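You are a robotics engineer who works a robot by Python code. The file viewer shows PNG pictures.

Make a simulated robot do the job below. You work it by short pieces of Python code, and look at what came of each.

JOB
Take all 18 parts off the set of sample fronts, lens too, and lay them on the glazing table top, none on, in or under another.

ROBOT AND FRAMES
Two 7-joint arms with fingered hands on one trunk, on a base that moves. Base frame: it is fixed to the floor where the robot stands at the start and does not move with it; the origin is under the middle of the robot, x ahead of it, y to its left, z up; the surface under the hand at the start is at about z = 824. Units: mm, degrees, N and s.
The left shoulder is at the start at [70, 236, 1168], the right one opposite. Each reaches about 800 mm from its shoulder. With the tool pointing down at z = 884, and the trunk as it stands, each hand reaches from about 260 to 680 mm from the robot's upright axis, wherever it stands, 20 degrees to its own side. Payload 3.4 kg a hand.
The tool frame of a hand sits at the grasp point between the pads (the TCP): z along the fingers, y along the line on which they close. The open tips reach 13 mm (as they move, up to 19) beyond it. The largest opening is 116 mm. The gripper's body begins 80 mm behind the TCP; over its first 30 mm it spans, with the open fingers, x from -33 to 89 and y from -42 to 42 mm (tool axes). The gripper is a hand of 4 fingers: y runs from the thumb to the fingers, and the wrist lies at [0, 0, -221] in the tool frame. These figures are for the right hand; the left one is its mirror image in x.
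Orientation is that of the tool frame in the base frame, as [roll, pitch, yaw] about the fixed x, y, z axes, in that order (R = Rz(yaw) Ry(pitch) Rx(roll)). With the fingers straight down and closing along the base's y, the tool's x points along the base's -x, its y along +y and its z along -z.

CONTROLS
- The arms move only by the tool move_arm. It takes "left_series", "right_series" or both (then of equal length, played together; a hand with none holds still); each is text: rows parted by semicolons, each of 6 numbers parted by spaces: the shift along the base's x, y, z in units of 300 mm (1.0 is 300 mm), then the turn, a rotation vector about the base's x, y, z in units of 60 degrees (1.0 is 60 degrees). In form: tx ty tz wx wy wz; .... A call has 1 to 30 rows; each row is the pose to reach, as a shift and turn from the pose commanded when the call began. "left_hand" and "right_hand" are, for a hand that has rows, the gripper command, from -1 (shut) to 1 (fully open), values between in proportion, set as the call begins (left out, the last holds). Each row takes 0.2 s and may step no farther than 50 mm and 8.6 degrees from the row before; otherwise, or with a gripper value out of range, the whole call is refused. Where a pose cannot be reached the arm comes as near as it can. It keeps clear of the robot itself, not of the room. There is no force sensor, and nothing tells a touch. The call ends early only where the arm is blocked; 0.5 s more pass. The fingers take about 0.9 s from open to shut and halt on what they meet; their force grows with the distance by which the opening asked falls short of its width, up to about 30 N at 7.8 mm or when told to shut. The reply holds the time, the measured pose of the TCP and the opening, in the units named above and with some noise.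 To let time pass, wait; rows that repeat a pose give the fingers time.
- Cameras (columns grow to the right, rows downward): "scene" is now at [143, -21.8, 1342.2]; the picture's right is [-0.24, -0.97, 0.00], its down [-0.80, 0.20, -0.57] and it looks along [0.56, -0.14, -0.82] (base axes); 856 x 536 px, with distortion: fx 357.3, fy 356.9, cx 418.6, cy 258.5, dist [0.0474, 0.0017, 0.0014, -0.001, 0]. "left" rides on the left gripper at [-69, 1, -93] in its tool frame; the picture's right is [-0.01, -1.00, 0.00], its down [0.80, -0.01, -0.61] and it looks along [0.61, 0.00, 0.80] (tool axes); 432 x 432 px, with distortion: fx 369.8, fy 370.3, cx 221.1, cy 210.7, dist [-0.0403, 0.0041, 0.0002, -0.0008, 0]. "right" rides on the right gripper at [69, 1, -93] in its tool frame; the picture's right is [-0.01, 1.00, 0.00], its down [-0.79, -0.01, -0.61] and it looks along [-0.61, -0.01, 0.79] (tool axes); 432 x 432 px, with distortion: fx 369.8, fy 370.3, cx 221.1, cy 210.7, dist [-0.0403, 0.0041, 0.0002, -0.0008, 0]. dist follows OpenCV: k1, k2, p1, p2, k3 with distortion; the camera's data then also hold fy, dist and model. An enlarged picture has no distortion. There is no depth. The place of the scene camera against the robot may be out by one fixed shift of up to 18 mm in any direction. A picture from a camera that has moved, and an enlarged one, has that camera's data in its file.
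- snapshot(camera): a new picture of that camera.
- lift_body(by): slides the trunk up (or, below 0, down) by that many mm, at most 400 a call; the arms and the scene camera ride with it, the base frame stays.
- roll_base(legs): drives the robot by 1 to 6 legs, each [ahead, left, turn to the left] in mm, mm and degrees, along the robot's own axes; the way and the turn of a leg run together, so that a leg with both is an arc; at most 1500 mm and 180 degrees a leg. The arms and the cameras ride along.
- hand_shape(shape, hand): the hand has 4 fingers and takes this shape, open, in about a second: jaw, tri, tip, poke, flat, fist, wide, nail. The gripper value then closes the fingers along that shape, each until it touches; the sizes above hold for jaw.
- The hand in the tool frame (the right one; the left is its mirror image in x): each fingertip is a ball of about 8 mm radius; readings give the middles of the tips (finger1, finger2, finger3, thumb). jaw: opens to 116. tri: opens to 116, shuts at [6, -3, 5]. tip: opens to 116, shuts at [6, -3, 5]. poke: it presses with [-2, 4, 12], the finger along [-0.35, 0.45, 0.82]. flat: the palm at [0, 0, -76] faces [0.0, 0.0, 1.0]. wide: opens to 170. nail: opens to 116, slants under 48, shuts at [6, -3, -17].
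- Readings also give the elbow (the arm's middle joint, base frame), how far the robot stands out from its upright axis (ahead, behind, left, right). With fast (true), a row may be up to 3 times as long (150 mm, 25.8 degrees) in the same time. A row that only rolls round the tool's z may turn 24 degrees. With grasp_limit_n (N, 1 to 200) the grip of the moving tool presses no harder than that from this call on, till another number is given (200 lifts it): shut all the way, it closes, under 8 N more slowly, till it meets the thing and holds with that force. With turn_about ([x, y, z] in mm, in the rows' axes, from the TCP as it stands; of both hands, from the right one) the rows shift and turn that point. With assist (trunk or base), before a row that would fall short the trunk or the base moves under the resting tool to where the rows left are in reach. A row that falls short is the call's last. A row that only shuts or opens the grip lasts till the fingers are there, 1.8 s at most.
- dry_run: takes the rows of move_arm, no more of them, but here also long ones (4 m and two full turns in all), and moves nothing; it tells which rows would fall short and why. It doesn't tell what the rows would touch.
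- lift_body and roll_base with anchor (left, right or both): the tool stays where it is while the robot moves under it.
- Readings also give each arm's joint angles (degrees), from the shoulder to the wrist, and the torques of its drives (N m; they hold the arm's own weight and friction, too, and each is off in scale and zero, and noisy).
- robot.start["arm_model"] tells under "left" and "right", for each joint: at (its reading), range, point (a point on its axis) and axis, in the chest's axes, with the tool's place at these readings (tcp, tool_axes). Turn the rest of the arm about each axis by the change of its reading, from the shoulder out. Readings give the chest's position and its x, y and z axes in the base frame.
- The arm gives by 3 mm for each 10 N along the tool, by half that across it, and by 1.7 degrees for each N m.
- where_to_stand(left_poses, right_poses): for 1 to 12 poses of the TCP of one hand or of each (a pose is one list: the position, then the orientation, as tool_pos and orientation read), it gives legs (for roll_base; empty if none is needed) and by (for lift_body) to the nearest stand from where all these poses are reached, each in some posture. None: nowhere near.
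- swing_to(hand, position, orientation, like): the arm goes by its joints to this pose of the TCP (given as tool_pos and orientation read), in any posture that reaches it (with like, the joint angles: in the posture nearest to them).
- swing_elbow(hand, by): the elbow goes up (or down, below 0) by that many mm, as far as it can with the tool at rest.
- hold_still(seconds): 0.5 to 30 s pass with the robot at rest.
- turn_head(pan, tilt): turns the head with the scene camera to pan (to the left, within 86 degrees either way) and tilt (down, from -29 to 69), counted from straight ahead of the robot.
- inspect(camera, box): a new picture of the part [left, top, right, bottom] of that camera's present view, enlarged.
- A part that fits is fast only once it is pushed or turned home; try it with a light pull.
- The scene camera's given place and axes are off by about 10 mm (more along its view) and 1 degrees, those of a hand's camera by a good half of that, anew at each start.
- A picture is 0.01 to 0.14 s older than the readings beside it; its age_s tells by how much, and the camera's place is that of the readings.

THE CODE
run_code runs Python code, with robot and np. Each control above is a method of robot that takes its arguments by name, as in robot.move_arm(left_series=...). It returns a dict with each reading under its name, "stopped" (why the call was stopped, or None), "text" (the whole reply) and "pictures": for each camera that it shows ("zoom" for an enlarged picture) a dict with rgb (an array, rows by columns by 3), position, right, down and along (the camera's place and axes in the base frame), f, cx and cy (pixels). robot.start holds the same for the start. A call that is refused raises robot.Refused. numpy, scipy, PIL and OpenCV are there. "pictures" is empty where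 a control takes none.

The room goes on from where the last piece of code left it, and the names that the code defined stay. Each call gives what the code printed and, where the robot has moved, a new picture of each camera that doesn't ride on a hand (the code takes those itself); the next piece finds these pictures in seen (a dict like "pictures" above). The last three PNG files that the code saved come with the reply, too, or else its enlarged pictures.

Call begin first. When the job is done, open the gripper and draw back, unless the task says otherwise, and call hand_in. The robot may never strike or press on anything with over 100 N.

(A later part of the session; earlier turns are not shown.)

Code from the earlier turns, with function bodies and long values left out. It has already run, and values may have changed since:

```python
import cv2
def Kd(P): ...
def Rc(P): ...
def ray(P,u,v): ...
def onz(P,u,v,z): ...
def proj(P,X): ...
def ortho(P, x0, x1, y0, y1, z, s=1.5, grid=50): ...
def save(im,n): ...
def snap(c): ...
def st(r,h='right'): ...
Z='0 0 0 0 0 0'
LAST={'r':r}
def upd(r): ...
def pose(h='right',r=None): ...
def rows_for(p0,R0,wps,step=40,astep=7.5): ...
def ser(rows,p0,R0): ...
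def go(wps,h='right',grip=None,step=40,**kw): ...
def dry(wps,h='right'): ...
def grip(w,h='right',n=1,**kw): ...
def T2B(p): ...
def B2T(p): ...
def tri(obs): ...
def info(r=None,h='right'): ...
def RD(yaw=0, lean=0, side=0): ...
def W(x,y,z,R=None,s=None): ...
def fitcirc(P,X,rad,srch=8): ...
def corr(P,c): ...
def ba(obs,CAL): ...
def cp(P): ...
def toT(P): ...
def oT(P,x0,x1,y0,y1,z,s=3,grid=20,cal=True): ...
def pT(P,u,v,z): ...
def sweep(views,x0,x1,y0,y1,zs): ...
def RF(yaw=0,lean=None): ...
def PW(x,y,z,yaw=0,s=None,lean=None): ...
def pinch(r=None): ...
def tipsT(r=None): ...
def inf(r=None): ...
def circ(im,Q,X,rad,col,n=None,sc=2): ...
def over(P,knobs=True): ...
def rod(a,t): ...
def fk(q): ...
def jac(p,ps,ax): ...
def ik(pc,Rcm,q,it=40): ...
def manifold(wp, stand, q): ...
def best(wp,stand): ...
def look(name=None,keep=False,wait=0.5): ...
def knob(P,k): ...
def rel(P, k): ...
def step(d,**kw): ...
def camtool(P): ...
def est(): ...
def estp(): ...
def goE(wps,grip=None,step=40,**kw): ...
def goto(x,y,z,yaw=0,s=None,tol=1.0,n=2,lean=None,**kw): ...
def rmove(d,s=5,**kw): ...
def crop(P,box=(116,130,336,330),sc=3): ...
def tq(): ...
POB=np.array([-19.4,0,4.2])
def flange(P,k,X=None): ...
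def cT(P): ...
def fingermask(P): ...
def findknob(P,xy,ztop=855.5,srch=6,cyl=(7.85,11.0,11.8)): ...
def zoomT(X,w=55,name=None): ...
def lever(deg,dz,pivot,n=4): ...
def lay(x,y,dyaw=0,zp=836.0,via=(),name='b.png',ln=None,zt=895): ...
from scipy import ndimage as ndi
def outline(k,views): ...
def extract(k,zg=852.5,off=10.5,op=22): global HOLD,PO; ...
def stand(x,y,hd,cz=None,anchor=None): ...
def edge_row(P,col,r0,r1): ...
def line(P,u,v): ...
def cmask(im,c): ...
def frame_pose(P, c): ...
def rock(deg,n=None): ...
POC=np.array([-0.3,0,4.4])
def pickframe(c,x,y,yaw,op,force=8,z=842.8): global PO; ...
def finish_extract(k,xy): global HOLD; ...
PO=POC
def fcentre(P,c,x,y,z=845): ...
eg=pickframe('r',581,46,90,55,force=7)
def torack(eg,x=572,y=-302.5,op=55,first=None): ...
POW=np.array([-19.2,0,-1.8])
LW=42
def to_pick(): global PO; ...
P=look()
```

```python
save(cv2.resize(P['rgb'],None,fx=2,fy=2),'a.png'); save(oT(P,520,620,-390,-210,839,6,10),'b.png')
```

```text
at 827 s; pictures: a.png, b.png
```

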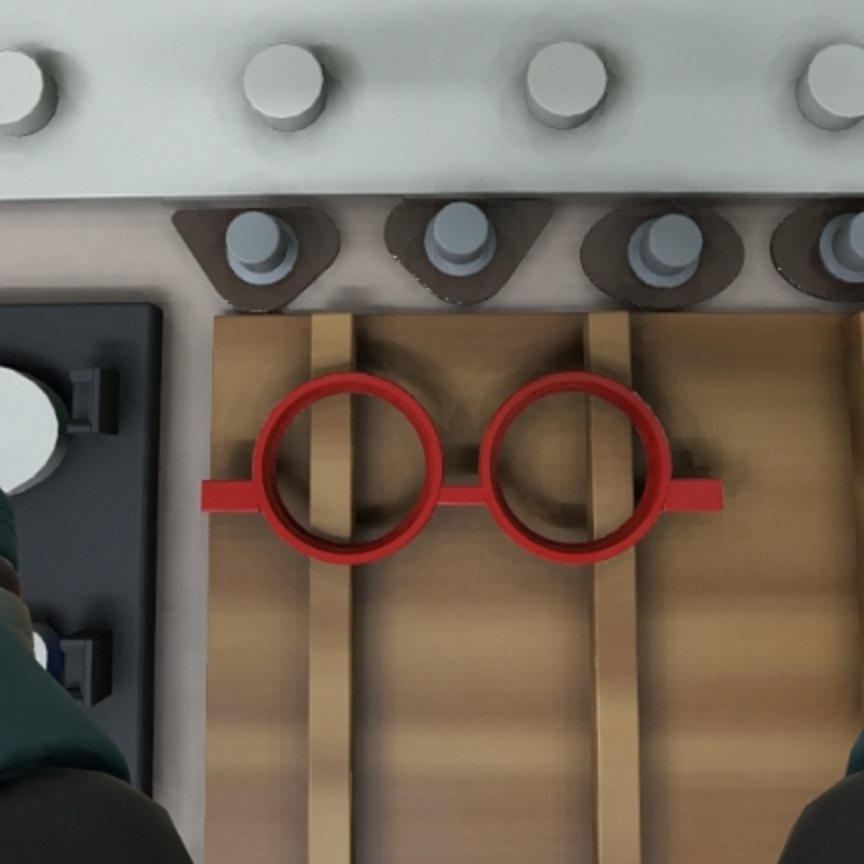

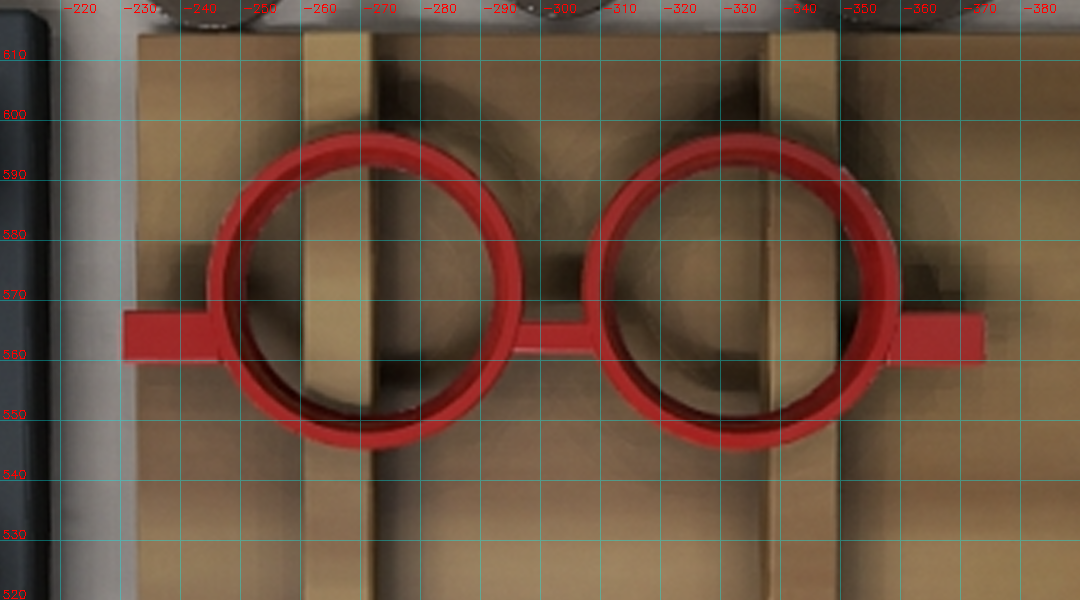

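```python
def ends(P,c,x,y,z):
    im=oT(P,x-45,x+45,y-90,y+90,z,5,0); m=cmask(im,c); m=ndi.binary_opening(m,iterations=1)
    lab,n=ndi.label(m); sz=ndi.sum(m,lab,range(1,n+1)); m=np.isin(lab,1+np.where(sz>1500)[0])
    rs,cs=np.nonzero(m); X=x+45-rs/5; Y=y+90-cs/5
    a=Y>Y.max()-4; b=Y<Y.min()+4
    return np.array([X[a].mean(),Y.max()+.1]),np.array([X[b].mean(),Y.min()-.1]),X.min(),X.max()
def endpick(c,x=572,y=-302.5,z=837.8):
    P=look(); a,b,x0,x1=ends(P,c,x,y,840); m=(a+b)/2; yaw=np.degrees(np.arctan2(b[0]-a[0],a[1]-b[1]))
    print('ends',a,b,'len',np.linalg.norm(a-b),'yaw',yaw,'x',x0-m[0],x1-m[0])
    assert abs(np.linalg.norm(a-b)-142.6)<3.5 and abs(yaw)<6
    goto(m[0],m[1],860,yaw,lean=LW,s=15,n=1); goto(m[0],m[1],z,yaw,lean=LW,s=4,n=2,tol=1.0); print(estp(),LAST['r']['right_fingertips'])
    r=upd(robot.move_arm(right_series=';'.join([Z]*5),right_hand=0.55,grasp_limit_n=8)); B=look(); e=estp(); print(e,r['right_grip_width'],LAST['r']['right_fingertips'])
    rmove([0,0,14],s=2); C=look(wait=1.5); print(estp(),LAST['r']['right_fingertips'])
    save(np.hstack([B['rgb'],C['rgb']]),'a.png'); Q=zoomT([m[0],m[1],860],w=70,name='b.png')
    return dict(c=c,x0=x0-m[0],x1=x1-m[0],dx=e[0]-m[0],dz=e[2]-z)
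EH=endpick('r'); print(EH)
```

```text
ends [ 564.21 -231.  ] [ 563.55 -373.8 ] len 142.80154730962764 yaw -0.2667228233617866 x -19.080584509948267 34.519415490051756
[ 563.87 -302.29  837.71] [[18.5, 85.5, -7.4], [-19.5, 83.8, -6.1], [-18.7, -85.9, -7.1], [18.7, -84.2, -5.9]]
[ 562.58 -301.1   840.27] 129.6 [[19.0, 73.7, 0.3], [-19.2, 77.1, -2.3], [-19.0, -77.0, -2.5], [19.2, -74.3, 1.2]]
[ 563.38 -302.33  852.44] [[19.0, 73.7, 0.3], [-19.9, 72.4, -0.3], [-19.4, -74.6, 0.3], [19.2, -74.3, 1.2]]
{'c': 'r', 'x0': np.float64(-19.080584509948267), 'x1': np.float64(34.519415490051756), 'dx': np.float64(-1.3007273388182057), 'dz': np.float64(2.46756132322389)}
at 838 s; pictures: scene, a.png, b.png
```

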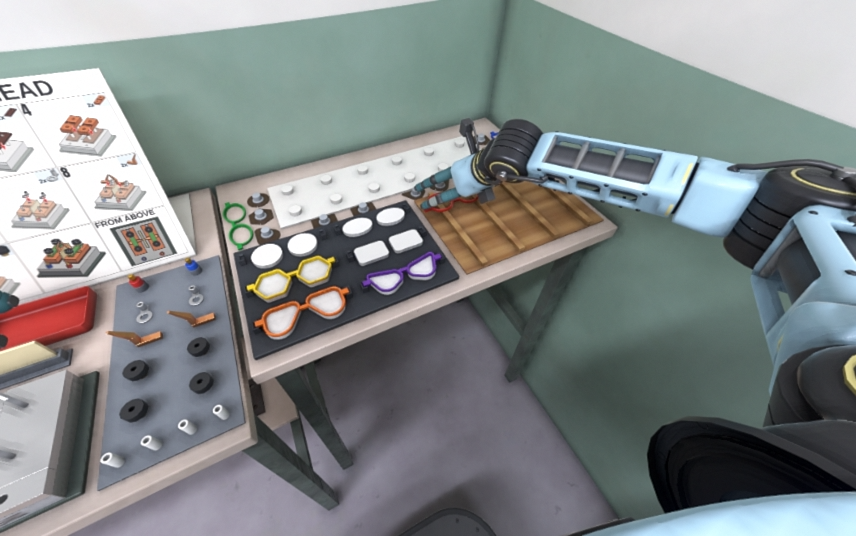

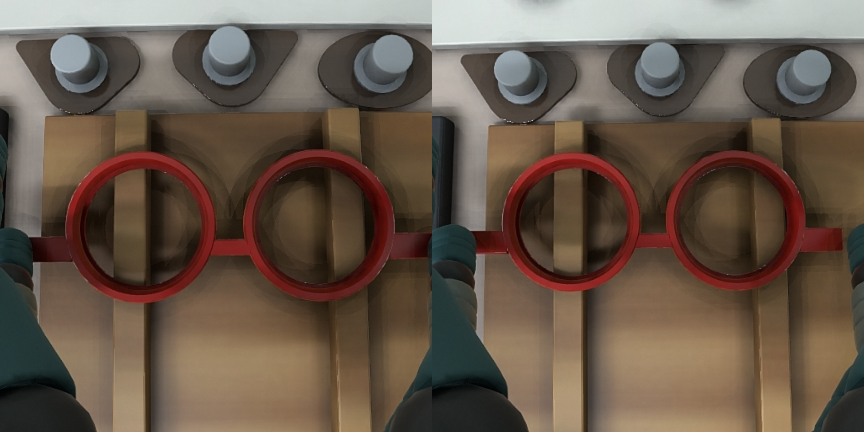

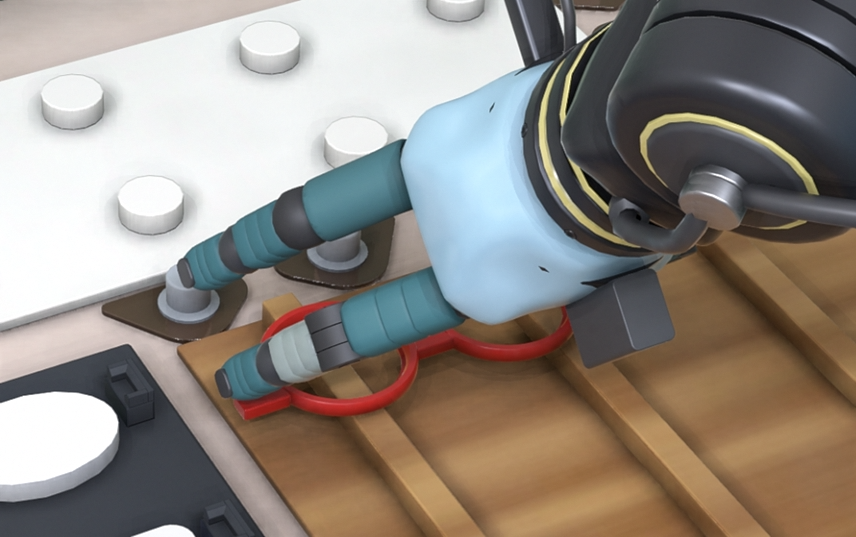

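```python
rmove([0,0,60],s=15)
r=upd(robot.hand_shape(shape='jaw',hand='right')); PO=POB
r=goE([PW(570,-302,915,0,lean=50)],grip=60/58-1); inf(); P=look()
a,b,x0,x1=ends(P,'r',572,-302,840); print(a,b,x0,x1)
save(oT(P,520,620,-390,-210,840,6,10),'b.png')
```

```text
pinch [ 568.2 -302.8  915.8] roll,lean,yaw [ 0.2 49.9 -0. ] w 64.8 elb [ 134. -443. 1085.] outR 550.0 q [65.8, 68.8, -70.0, 102.8, -132.1, 49.0, -44.4] cz 1127.9
[ 560.51 -245.9 ] [ 564.66 -358.5 ] 548.2 601.0
at 841 s; pictures: scene, b.png
```

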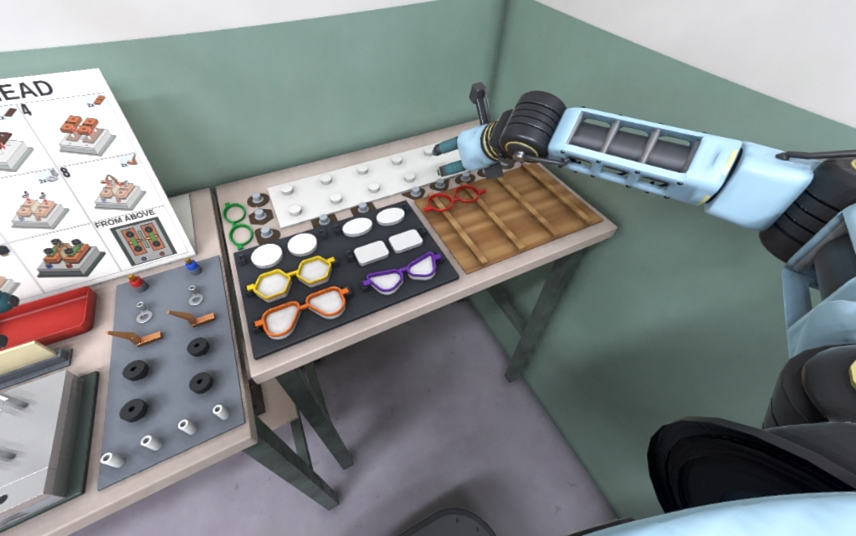

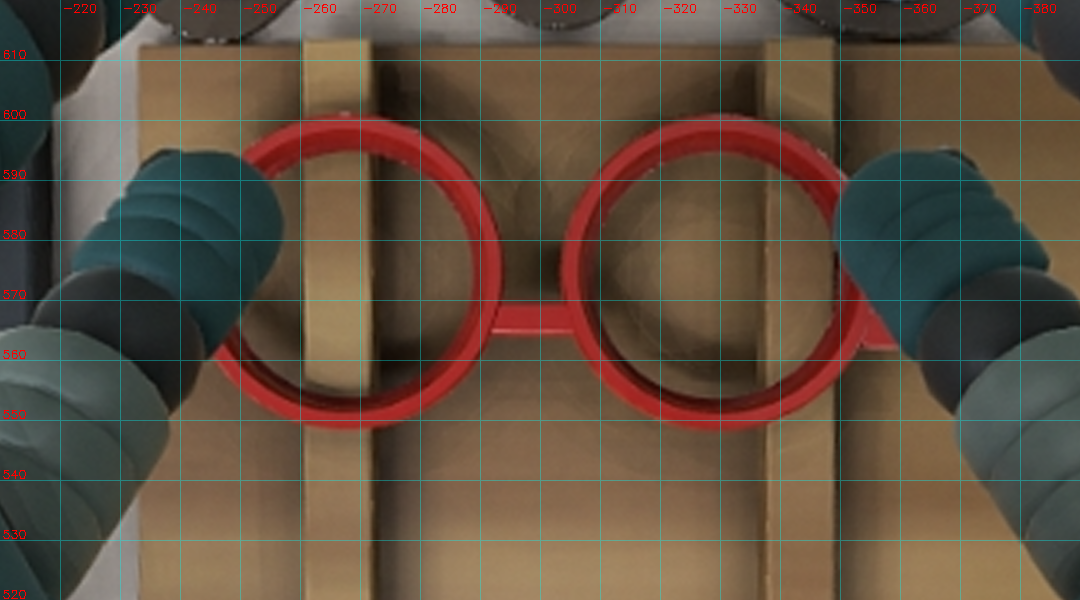

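```python
def inpick(x,y,yaw=0,z=835.3,op=24.5,lean=50,force=8):
    grip(op); goto(x,y,852,yaw,lean=lean,s=14,n=1); A0=look()
    goto(x,y,z,yaw,lean=lean,s=3,n=1,tol=1.2); A=look(); print(estp(),LAST['r']['right_fingertips'])
    grip(0,n=3,grasp_limit_n=force); B=look(); e=estp(); print(e,LAST['r']['right_fingertips'])
    rmove([0,0,14],s=2); C=look(wait=1); print(estp(),LAST['r']['right_fingertips'])
    D=look(wait=6); print(LAST['r']['right_fingertips'])
    save(np.hstack([crop(X_,(26,110,426,360),1.2) for X_ in (A,B,C,D)]),'a.png'); Q=zoomT([x,y,860],w=60,name='b.png')
    return e
e=inpick(574.6,-299.2)
```

```text
[ 573.97 -298.57  835.34] [[18.8, 20.4, 5.6], [-18.9, 20.3, 5.3], [-18.8, -18.3, 5.0], [19.3, -20.4, 4.9]]
[ 574.26 -298.61  835.27] [[18.7, 6.0, 3.7], [-19.1, 14.8, 3.4], [-19.0, -14.7, 3.8], [18.7, -4.4, 4.5]]
[ 575.33 -299.62  848.9 ] [[18.7, 6.0, 3.7], [-19.1, 14.8, 3.4], [-19.0, -14.7, 3.8], [18.7, -4.4, 4.5]]
[[18.7, 6.0, 3.7], [-19.1, 14.8, 3.4], [-19.0, -14.7, 3.8], [18.7, -4.4, 4.5]]
at 858 s; pictures: scene, a.png, b.png
```

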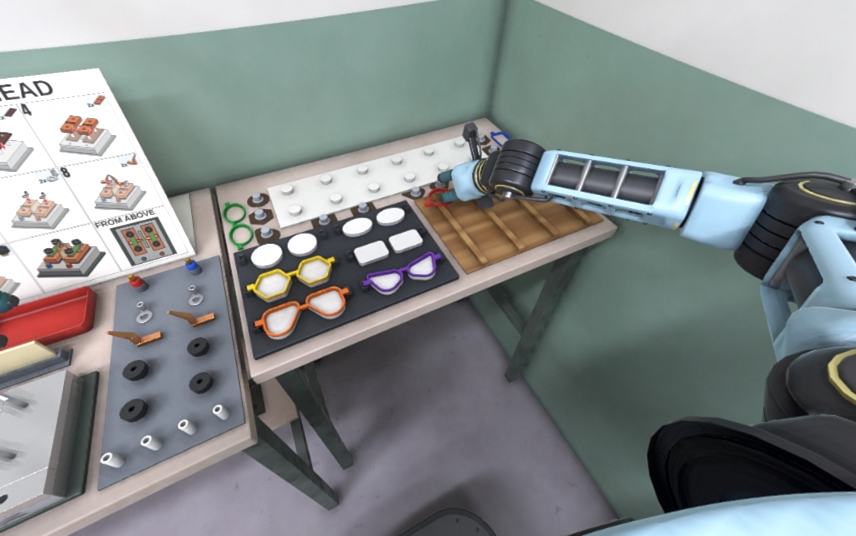

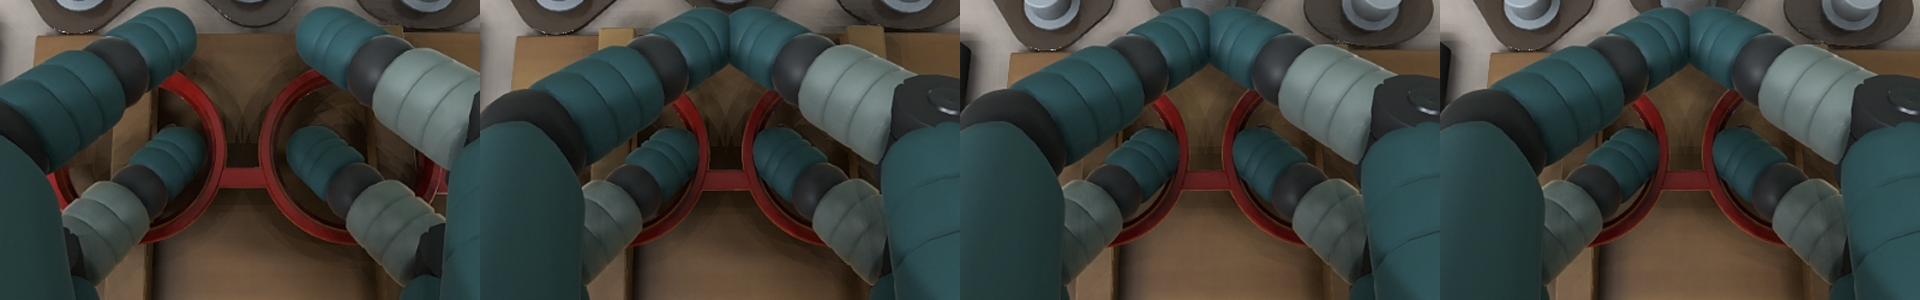

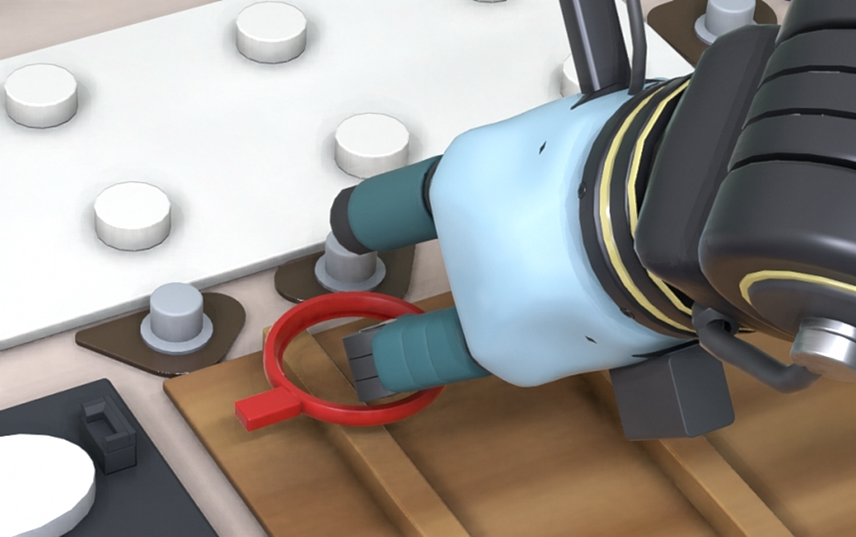

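```python
def to_place():
    rmove([0,0,925-estp()[2]],s=10)
    r=goE([PW(520,-200,930,-10,lean=50)],step=22); inf()
    stand(30,20,12); stand(92,0,17); inf()
to_place()
print(dry([PW(760,-300,900,0,lean=50),PW(800,-456,880,0,lean=50),PW(817,-456,832,0,lean=50)]))
r=goE([PW(770,-300,900,0,lean=50)],step=22); inf()
r=goE([PW(795,-456,880,0,lean=50)],step=22); inf(); P=look(); print(LAST['r']['right_fingertips'])
save(cv2.resize(P['rgb'],None,fx=2,fy=2),'a.png'); save(oT(P,740,880,-570,-360,823.7,5,10),'b.png')
```

```text
pinch [ 518.8 -199.9  929. ] roll,lean,yaw [ 0.1 50.1 -9.9] w 3.5 elb [ 176. -411. 1069.] outR 524.0 q [67.3, 58.4, -71.4, 119.1, -148.0, 76.6, -17.9] cz 1125.9
stand [  30.42   21.92 1125.9 ] 12.02393945815566
stand [  90.68    0.06 1125.7 ] 17.007021888458723
pinch [705.5 -63.6 929.4] roll,lean,yaw [ 0.  50.2  7. ] w 3.5 elb [ 438. -368. 1071.] outR 524.0 q [67.3, 58.4, -71.3, 118.9, -147.9, 76.6, -18.0] cz 1125.7
every row is in reach
right fingertips at the last pose, as now bent (base frame): [[895.0, -349.0, 862.0], [872.0, -361.0, 833.0], [868.0, -332.0, 833.0], [894.0, -338.0, 862.0]]
pinch [ 770.7 -301.9  899.4] roll,lean,yaw [ 0.2 50.4 -0. ] w 3.1 elb [ 345. -454. 1112.] outR 567.0 q [58.5, 86.1, -68.7, 104.7, -134.8, 43.6, -34.1] cz 1125.4
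pinch [ 793.9 -455.7  879.7] roll,lean,yaw [-0.2 49.8  0.2] w 3.1 elb [ 334. -460. 1115.] outR 687.0 q [54.5, 88.6, -68.9, 78.3, -99.2, 26.5, -75.8] cz 1125.4
[[18.7, 6.0, 3.7], [-19.1, 14.8, 3.4], [-18.0, -13.6, 4.3], [18.7, -4.4, 4.5]]
at 872 s; pictures: scene, a.png, b.png
```

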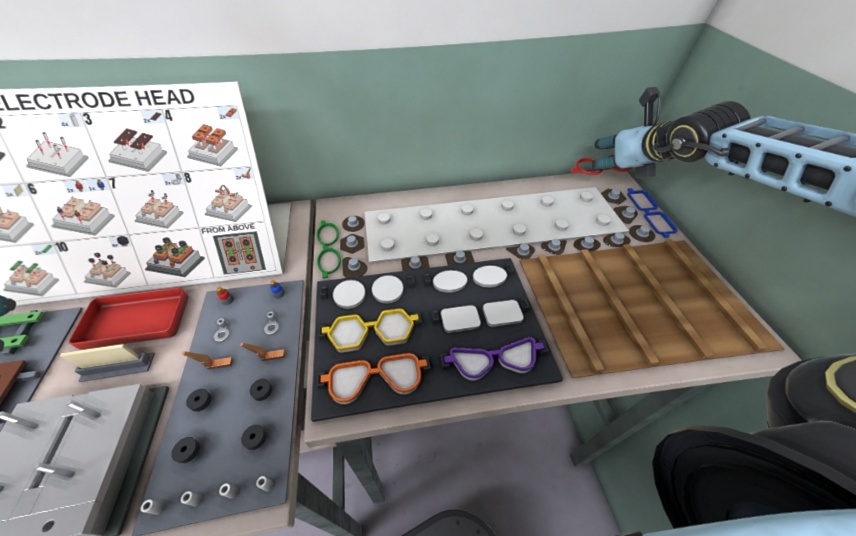

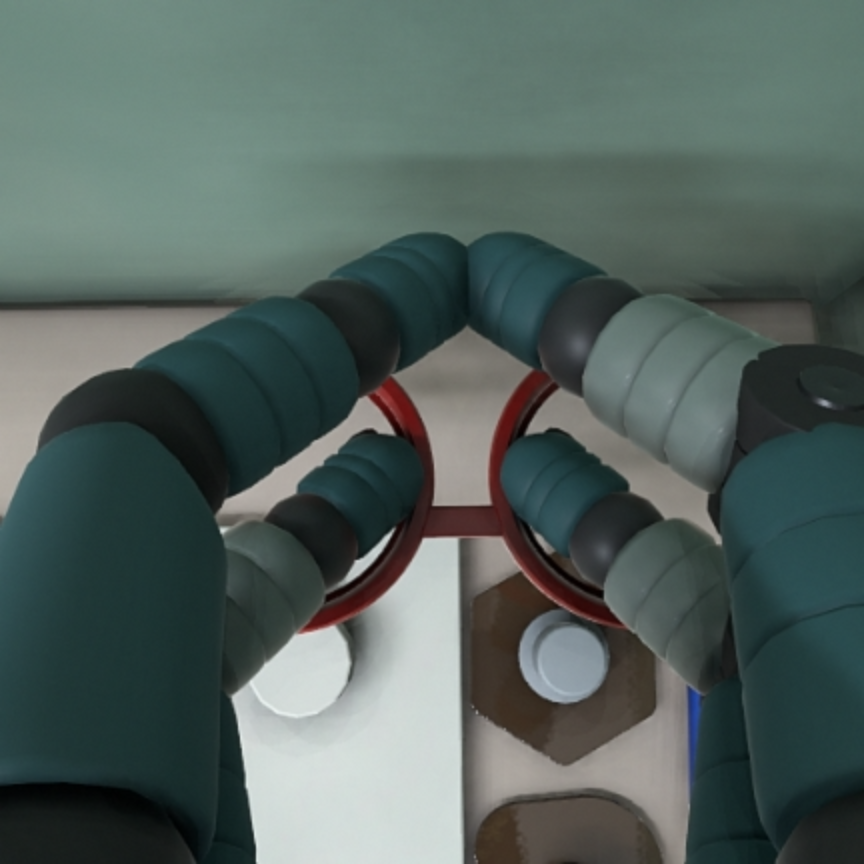

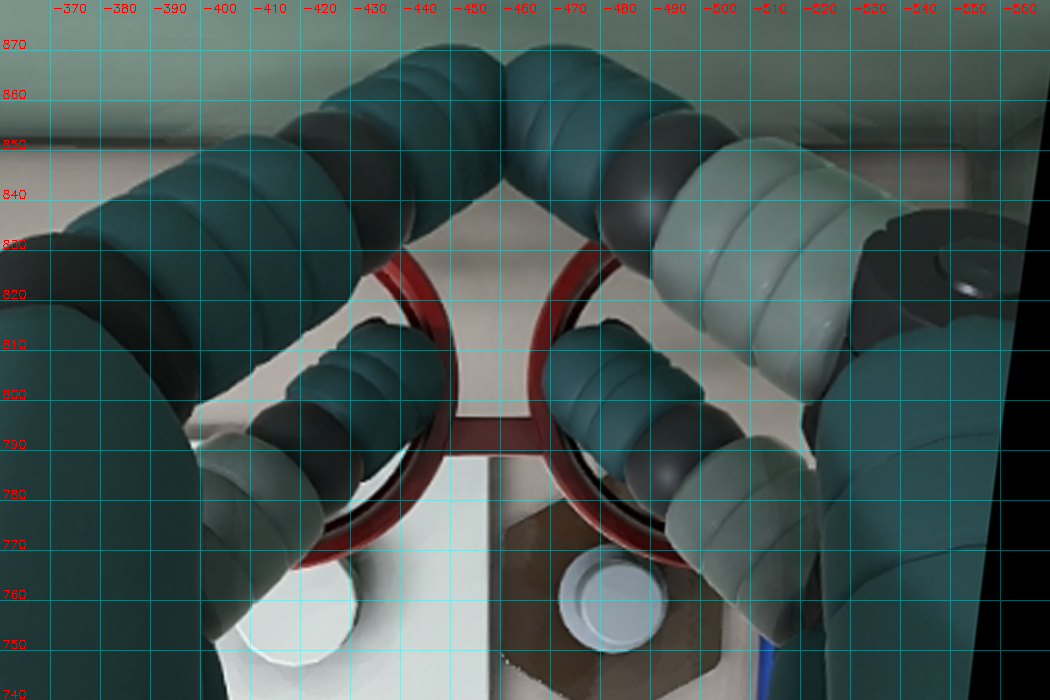

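```python
def inlay(x,y,yaw=0,lean=50,op=25):
    goto(x-3,y,858,yaw,lean=lean,s=10,n=0); goto(x,y,840,yaw,lean=lean,s=5,n=1,tol=0.9); A=look(); print(estp())
    goto(x,y,831.3,yaw,lean=lean,s=2,n=0); print(estp())
    grip(op,n=4); B=look(); print(estp(),LAST['r']['right_fingertips'])
    rmove([-1,0,14],s=3); C=look()
    save(np.hstack([crop(X_,(26,60,426,400),1.4) for X_ in (A,B,C)]),'a.png')
    return C
def inview(y,c):
    rmove([-10,0,30],s=10)
    r=goE([PW(790,y,915,0,lean=42)],grip=1); P=look(); 
    save(oT(P,750,870,y-100,y+100,827,5,10),'b.png'); print(ends(P,c,818,y,830))
C=inlay(818.5,-456)
```

```text
[ 819.9  -456.55  840.19]
[ 817.4  -456.29  831.59]
[ 817.46 -456.18  831.59] [[19.4, 19.7, 4.4], [-18.6, 20.7, 5.3], [-18.5, -20.8, 5.3], [18.8, -21.0, 4.6]]
at 881 s; pictures: scene, a.png
```

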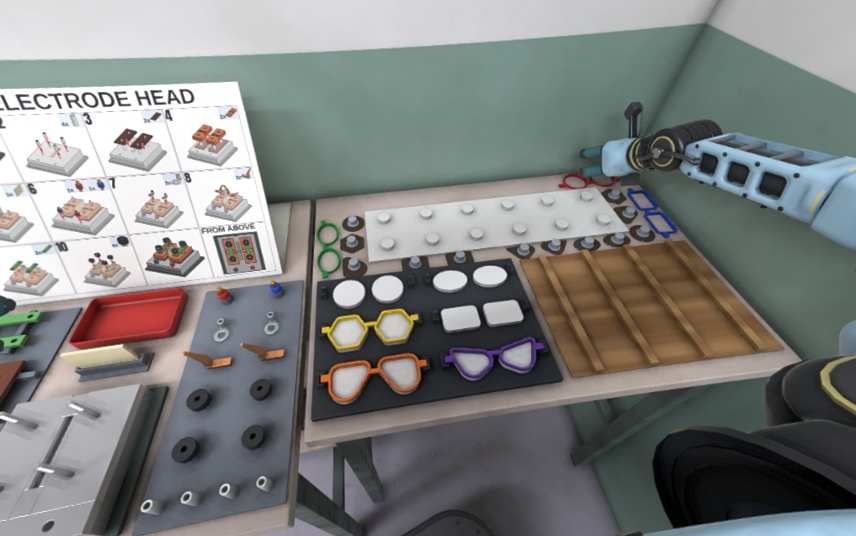

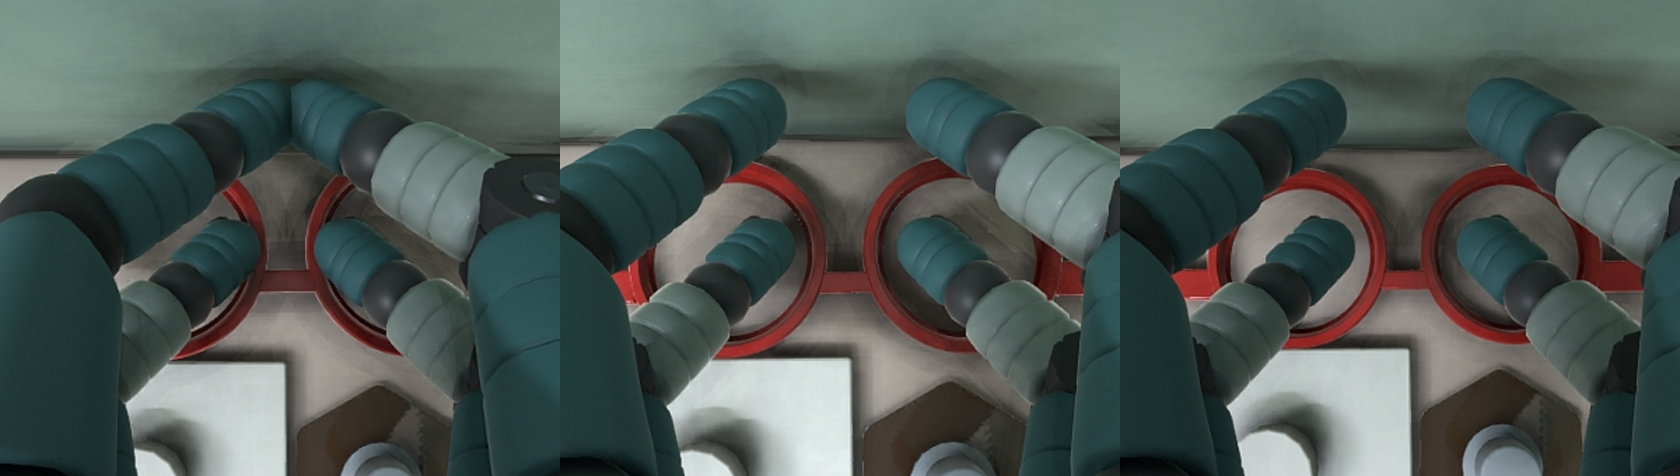

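```python
inview(-456,'r')
r=goE([PW(740,-330,930,0,lean=30),PW(680,-130,930,-30,lean=10)],grip=58/58-1); inf()
PO=POC
r=goE([PW(560,30,905,-90,lean=0)]); inf()
goto(507.6,45.7,880,-90,lean=0,s=20,n=1); inf(); P=look()
X,Y,im=fcentre(P,'y',507.6,45.7); print(X.min(),X.max(),Y.min(),Y.max())
save(oT(P,465,550,-35,125,845,5,10),'a.png')
```

```text
(array([ 809.61, -384.7 ]), array([ 811.06, -524.7 ]), np.float64(792.2), np.float64(843.8))
pinch [ 678.7 -131.1  930.7] roll,lean,yaw [  0.1   9.9 -29.8] w 57.8 elb [ 459. -344. 1095.] outR 509.0 q [75.3, 52.1, -65.3, 92.1, -109.0, 101.8, -8.4] cz 1129.2
pinch [559.2  31.9 903.6] roll,lean,yaw [ -0.2   0.3 -90. ] w 58.4 elb [ 488. -261. 1074.] outR 435.0 q [75.1, 33.9, -72.1, 102.2, -100.3, 101.9, 82.3] cz 1128.1
pinch [506.8  45.9 880.4] roll,lean,yaw [ -0.   -0.1 -89.9] w 58.4 elb [ 486. -256. 1056.] outR 425.0 q [71.7, 32.5, -74.4, 110.7, -102.8, 100.1, 91.8] cz 1128.1
481.35 534.35 -3.549999999999997 118.2
at 891 s; pictures: scene, b.png, a.png
```

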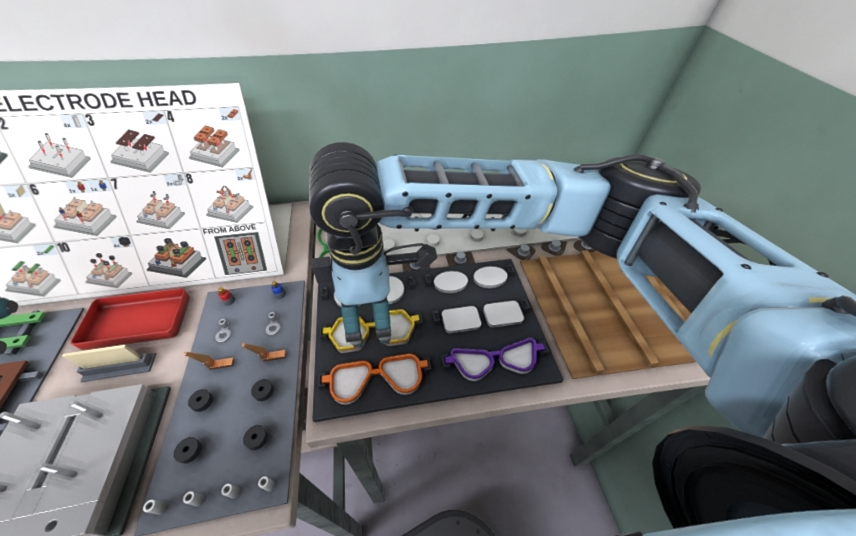

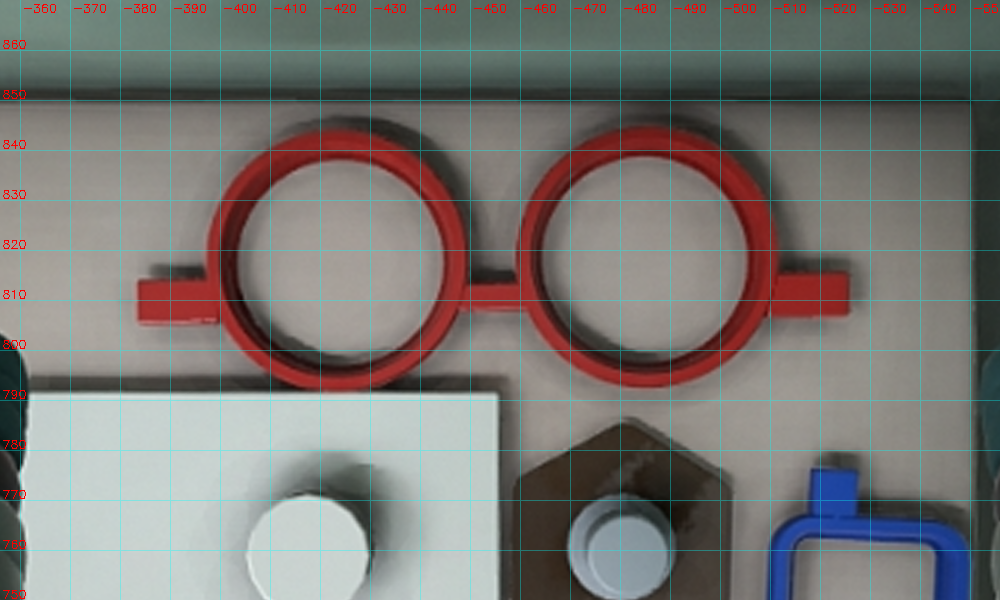

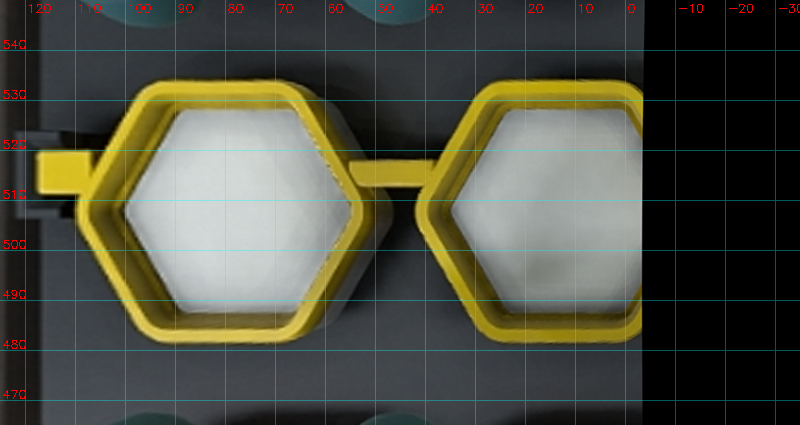

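```python
eg=pickframe('y',507.8,46.5,-90,58,force=7)
```

```text
[506.52  45.47 840.61] [[19.2, 37.0, 5.5], [-19.3, 36.7, 5.5], [-18.9, -37.1, 5.2], [19.5, -37.0, 4.9]]
[506.61  45.46 840.64] [[19.1, 32.9, 5.5], [-19.5, 31.0, 4.0], [-19.1, -29.6, 4.7], [18.1, -31.9, 5.0]]
[507.15  46.4  855.64] [[19.1, 32.9, 5.5], [-19.5, 31.0, 4.0], [-19.1, -29.6, 4.7], [18.1, -31.9, 5.0]]
at 901 s; pictures: scene, a.png, b.png
```

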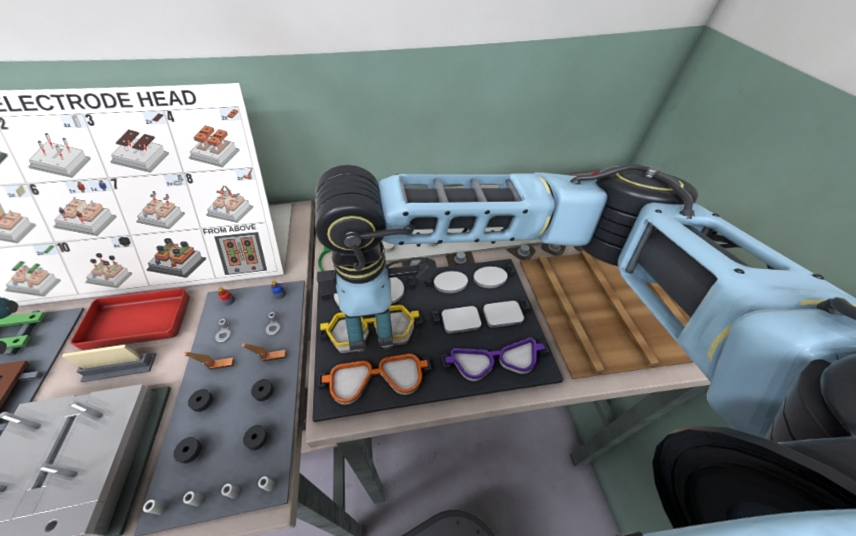

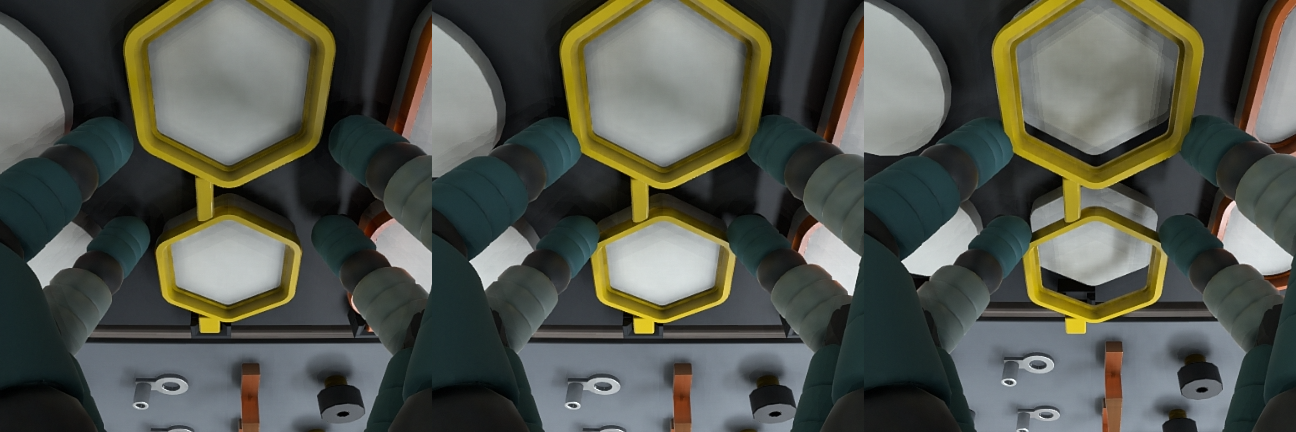

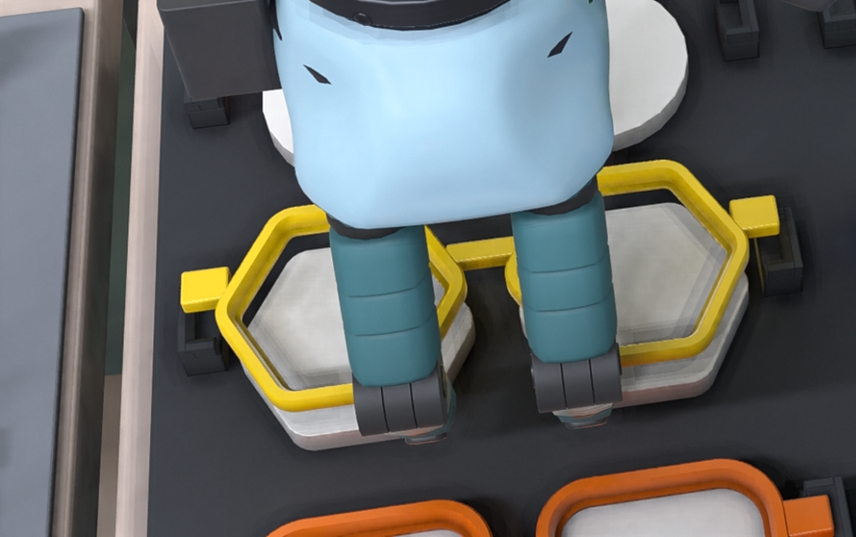

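```python
def torack(eg,x=574,y=-303.7,op=55,first=None,yaw1=-90):
    e=estp(); rmove([0,0,900-e[2]],s=8)
    r=goE((first or [])+[PW(640,-160,905,yaw1,lean=0)],step=25); inf()
    r=goE([PW(625,-290,895,-90,lean=0)],step=25); inf()
    assert B2T(r['right_elbow'])[1]>-470
    goto(x,y,860,-90,lean=0,s=15,n=1); inf(); P0=look()
    zp=eg[2]-5.2
    goto(x,y,zp+5,-90,lean=0,s=5,n=1); goto(x,y,zp,-90,lean=0,s=2,n=0); print(estp())
    grip(op,n=3); rmove([0,0,12],s=3); A=look(); rmove([0,0,45],s=12); P=look()
    save(np.hstack([P0['rgb'],A['rgb'],oT(P,x-54,x+54,y-85,y+85,840,4,10)]),'a.png')
torack(eg,op=58)
```

```text
pinch [ 640.2 -159.8  906. ] roll,lean,yaw [  0.   -0.1 -89.8] w 46.6 elb [ 431. -382. 1090.] outR 537.0 q [71.3, 62.0, -65.9, 100.1, -97.4, 98.7, 52.5] cz 1127.1
pinch [ 623.5 -289.1  893.9] roll,lean,yaw [  0.2   0.1 -90.3] w 46.6 elb [ 360. -448. 1116.] outR 566.0 q [65.1, 83.1, -64.2, 103.0, -92.7, 91.5, 36.6] cz 1127.1
pinch [ 573.3 -302.6  861.2] roll,lean,yaw [  0.   -0.  -89.8] w 46.4 elb [ 317. -468. 1133.] outR 572.0 q [59.3, 94.0, -67.9, 114.5, -91.9, 81.1, 38.0] cz 1127.1
[ 572.51 -303.33  836.01]
at 919 s; pictures: scene, a.png
```

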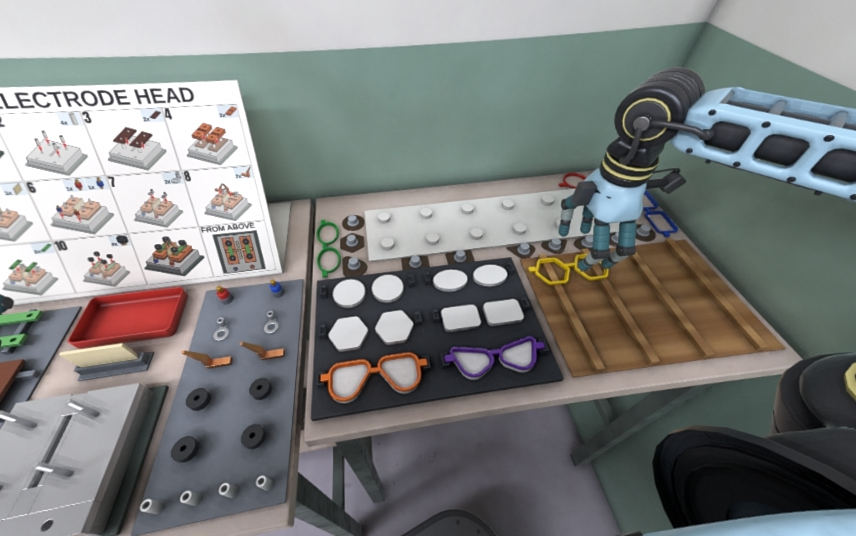

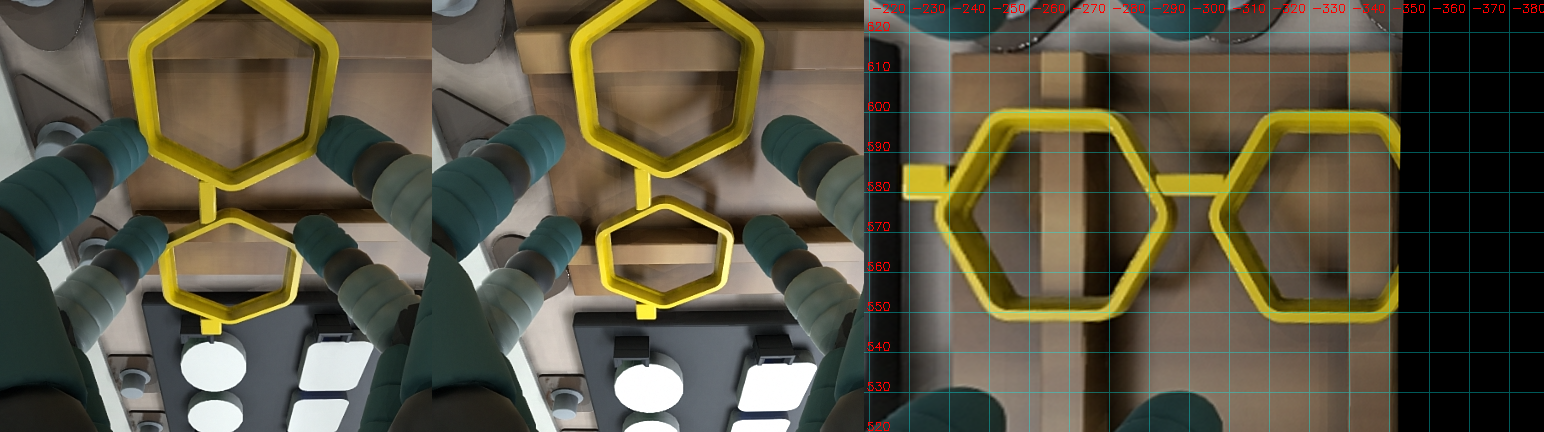

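```python
def to_pick(c):
    global PO; PO=POC
    r=goE([PW(630,-200,935,-50,lean=0),PW(640,-40,945,10,lean=20)],step=40); inf()
    stand(30,22,12); stand(-50,40,0); inf()
    PO=POB
    r=goE([PW(530,-230,930,0,lean=35)],grip=1); inf()
    r=goE([PW(570,-303,925,0,lean=46)]); inf(); P=look()
    a,b,x0,x1=ends(P,c,574,-303,840); m=(a+b)/2; yaw=np.degrees(np.arctan2(b[0]-a[0],a[1]-b[1])); print(a,b,'mid',m,'yaw',yaw,'x',x0,x1,(x0+x1)/2)
    save(oT(P,525,625,-390,-215,837,6,5),'b.png')
to_pick('y')
```

```text
pinch [638.9 -39.7 945.5] roll,lean,yaw [-0.2 19.5  9.8] w 57.8 elb [ 468. -334. 1092.] outR 500.0 q [76.5, 50.2, -68.9, 111.8, -112.2, 94.8, -26.2] cz 1127.5
stand [  29.12   20.47 1128.4 ] 12.103718448165104
stand [ -49.68   39.42 1128.3 ] 0.04504189066605946
pinch [ 461.9 -156.7  946.3] roll,lean,yaw [ 0.  19.7 -6.9] w 57.8 elb [ 211. -390. 1092.] outR 499.0 q [76.5, 50.2, -68.8, 111.9, -112.2, 94.7, -26.1] cz 1128.3
pinch [ 528.8 -229.3  930.8] roll,lean,yaw [-0.2 34.8 -0.1] w 115.8 elb [ 175. -416. 1087.] outR 529.0 q [72.1, 59.2, -68.4, 105.2, -122.0, 73.1, -44.0] cz 1127.4
pinch [ 570.3 -303.7  923.6] roll,lean,yaw [-0.2 45.8  0.4] w 115.8 elb [ 146. -437. 1086.] outR 546.0 q [66.8, 66.5, -67.2, 99.6, -125.6, 54.3, -51.1] cz 1127.4
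[ 582.25 -228.5 ] [ 581.4 -371.9] mid [ 581.83 -300.2 ] yaw -0.34201284696242745 x 546.6 601.4 574.0
at 929 s; pictures: scene, b.png
```

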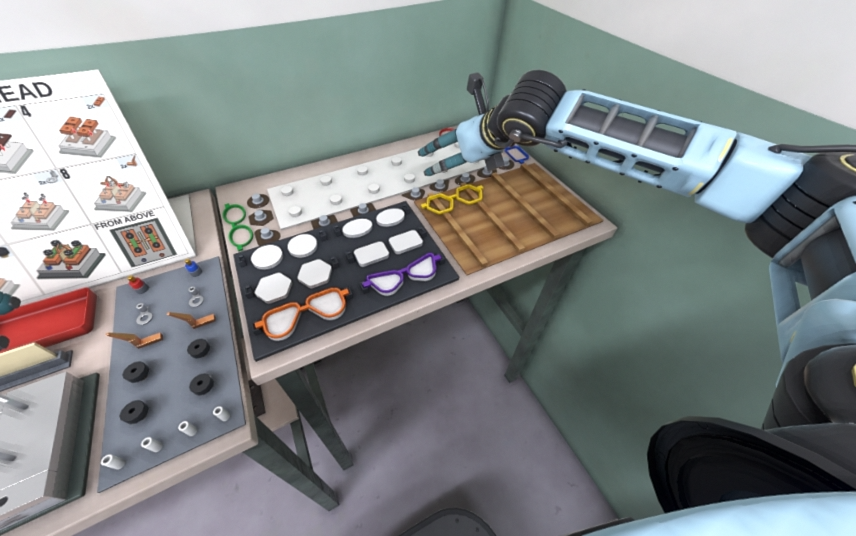

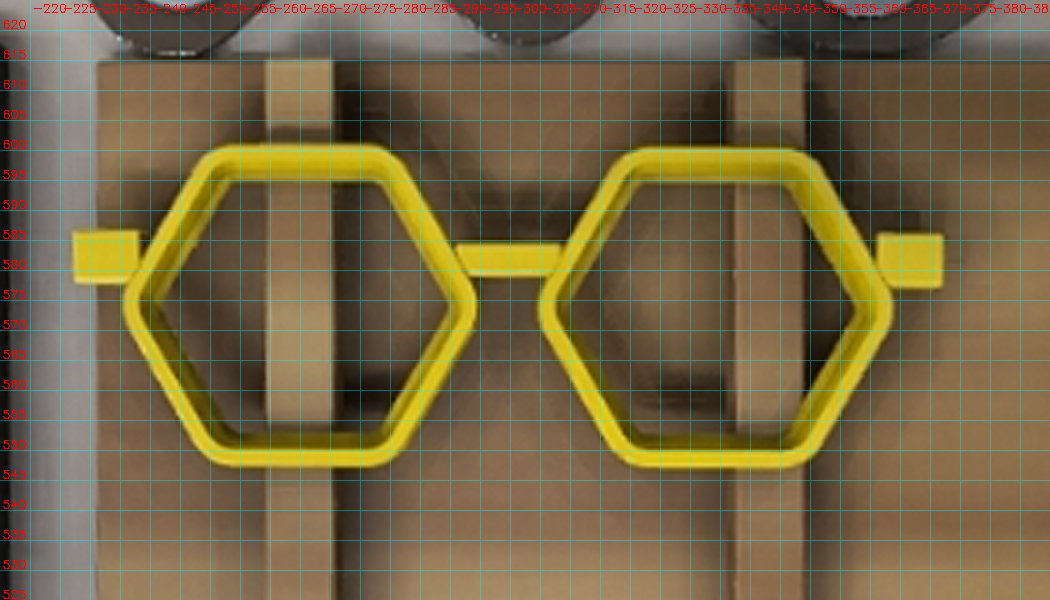

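```python
e=inpick(574,-300.5,op=27)
```

```text
[ 573.99 -301.15  835.53] [[19.1, 21.6, 5.4], [-18.4, 22.2, 5.5], [-18.9, -20.9, 4.0], [19.1, -22.3, 5.2]]
[ 573.64 -300.    834.35] [[19.0, 5.9, 4.5], [-19.0, 17.3, 3.3], [-19.8, -18.5, 4.0], [18.7, -5.2, 4.6]]
[ 573.68 -300.36  849.79] [[19.0, 5.9, 4.5], [-19.0, 17.3, 3.3], [-19.8, -18.5, 4.0], [18.7, -5.2, 4.6]]
[[19.0, 5.9, 4.5], [-19.0, 17.3, 3.3], [-19.8, -18.5, 4.0], [18.7, -5.2, 4.6]]
at 949 s; pictures: scene, a.png, b.png
```

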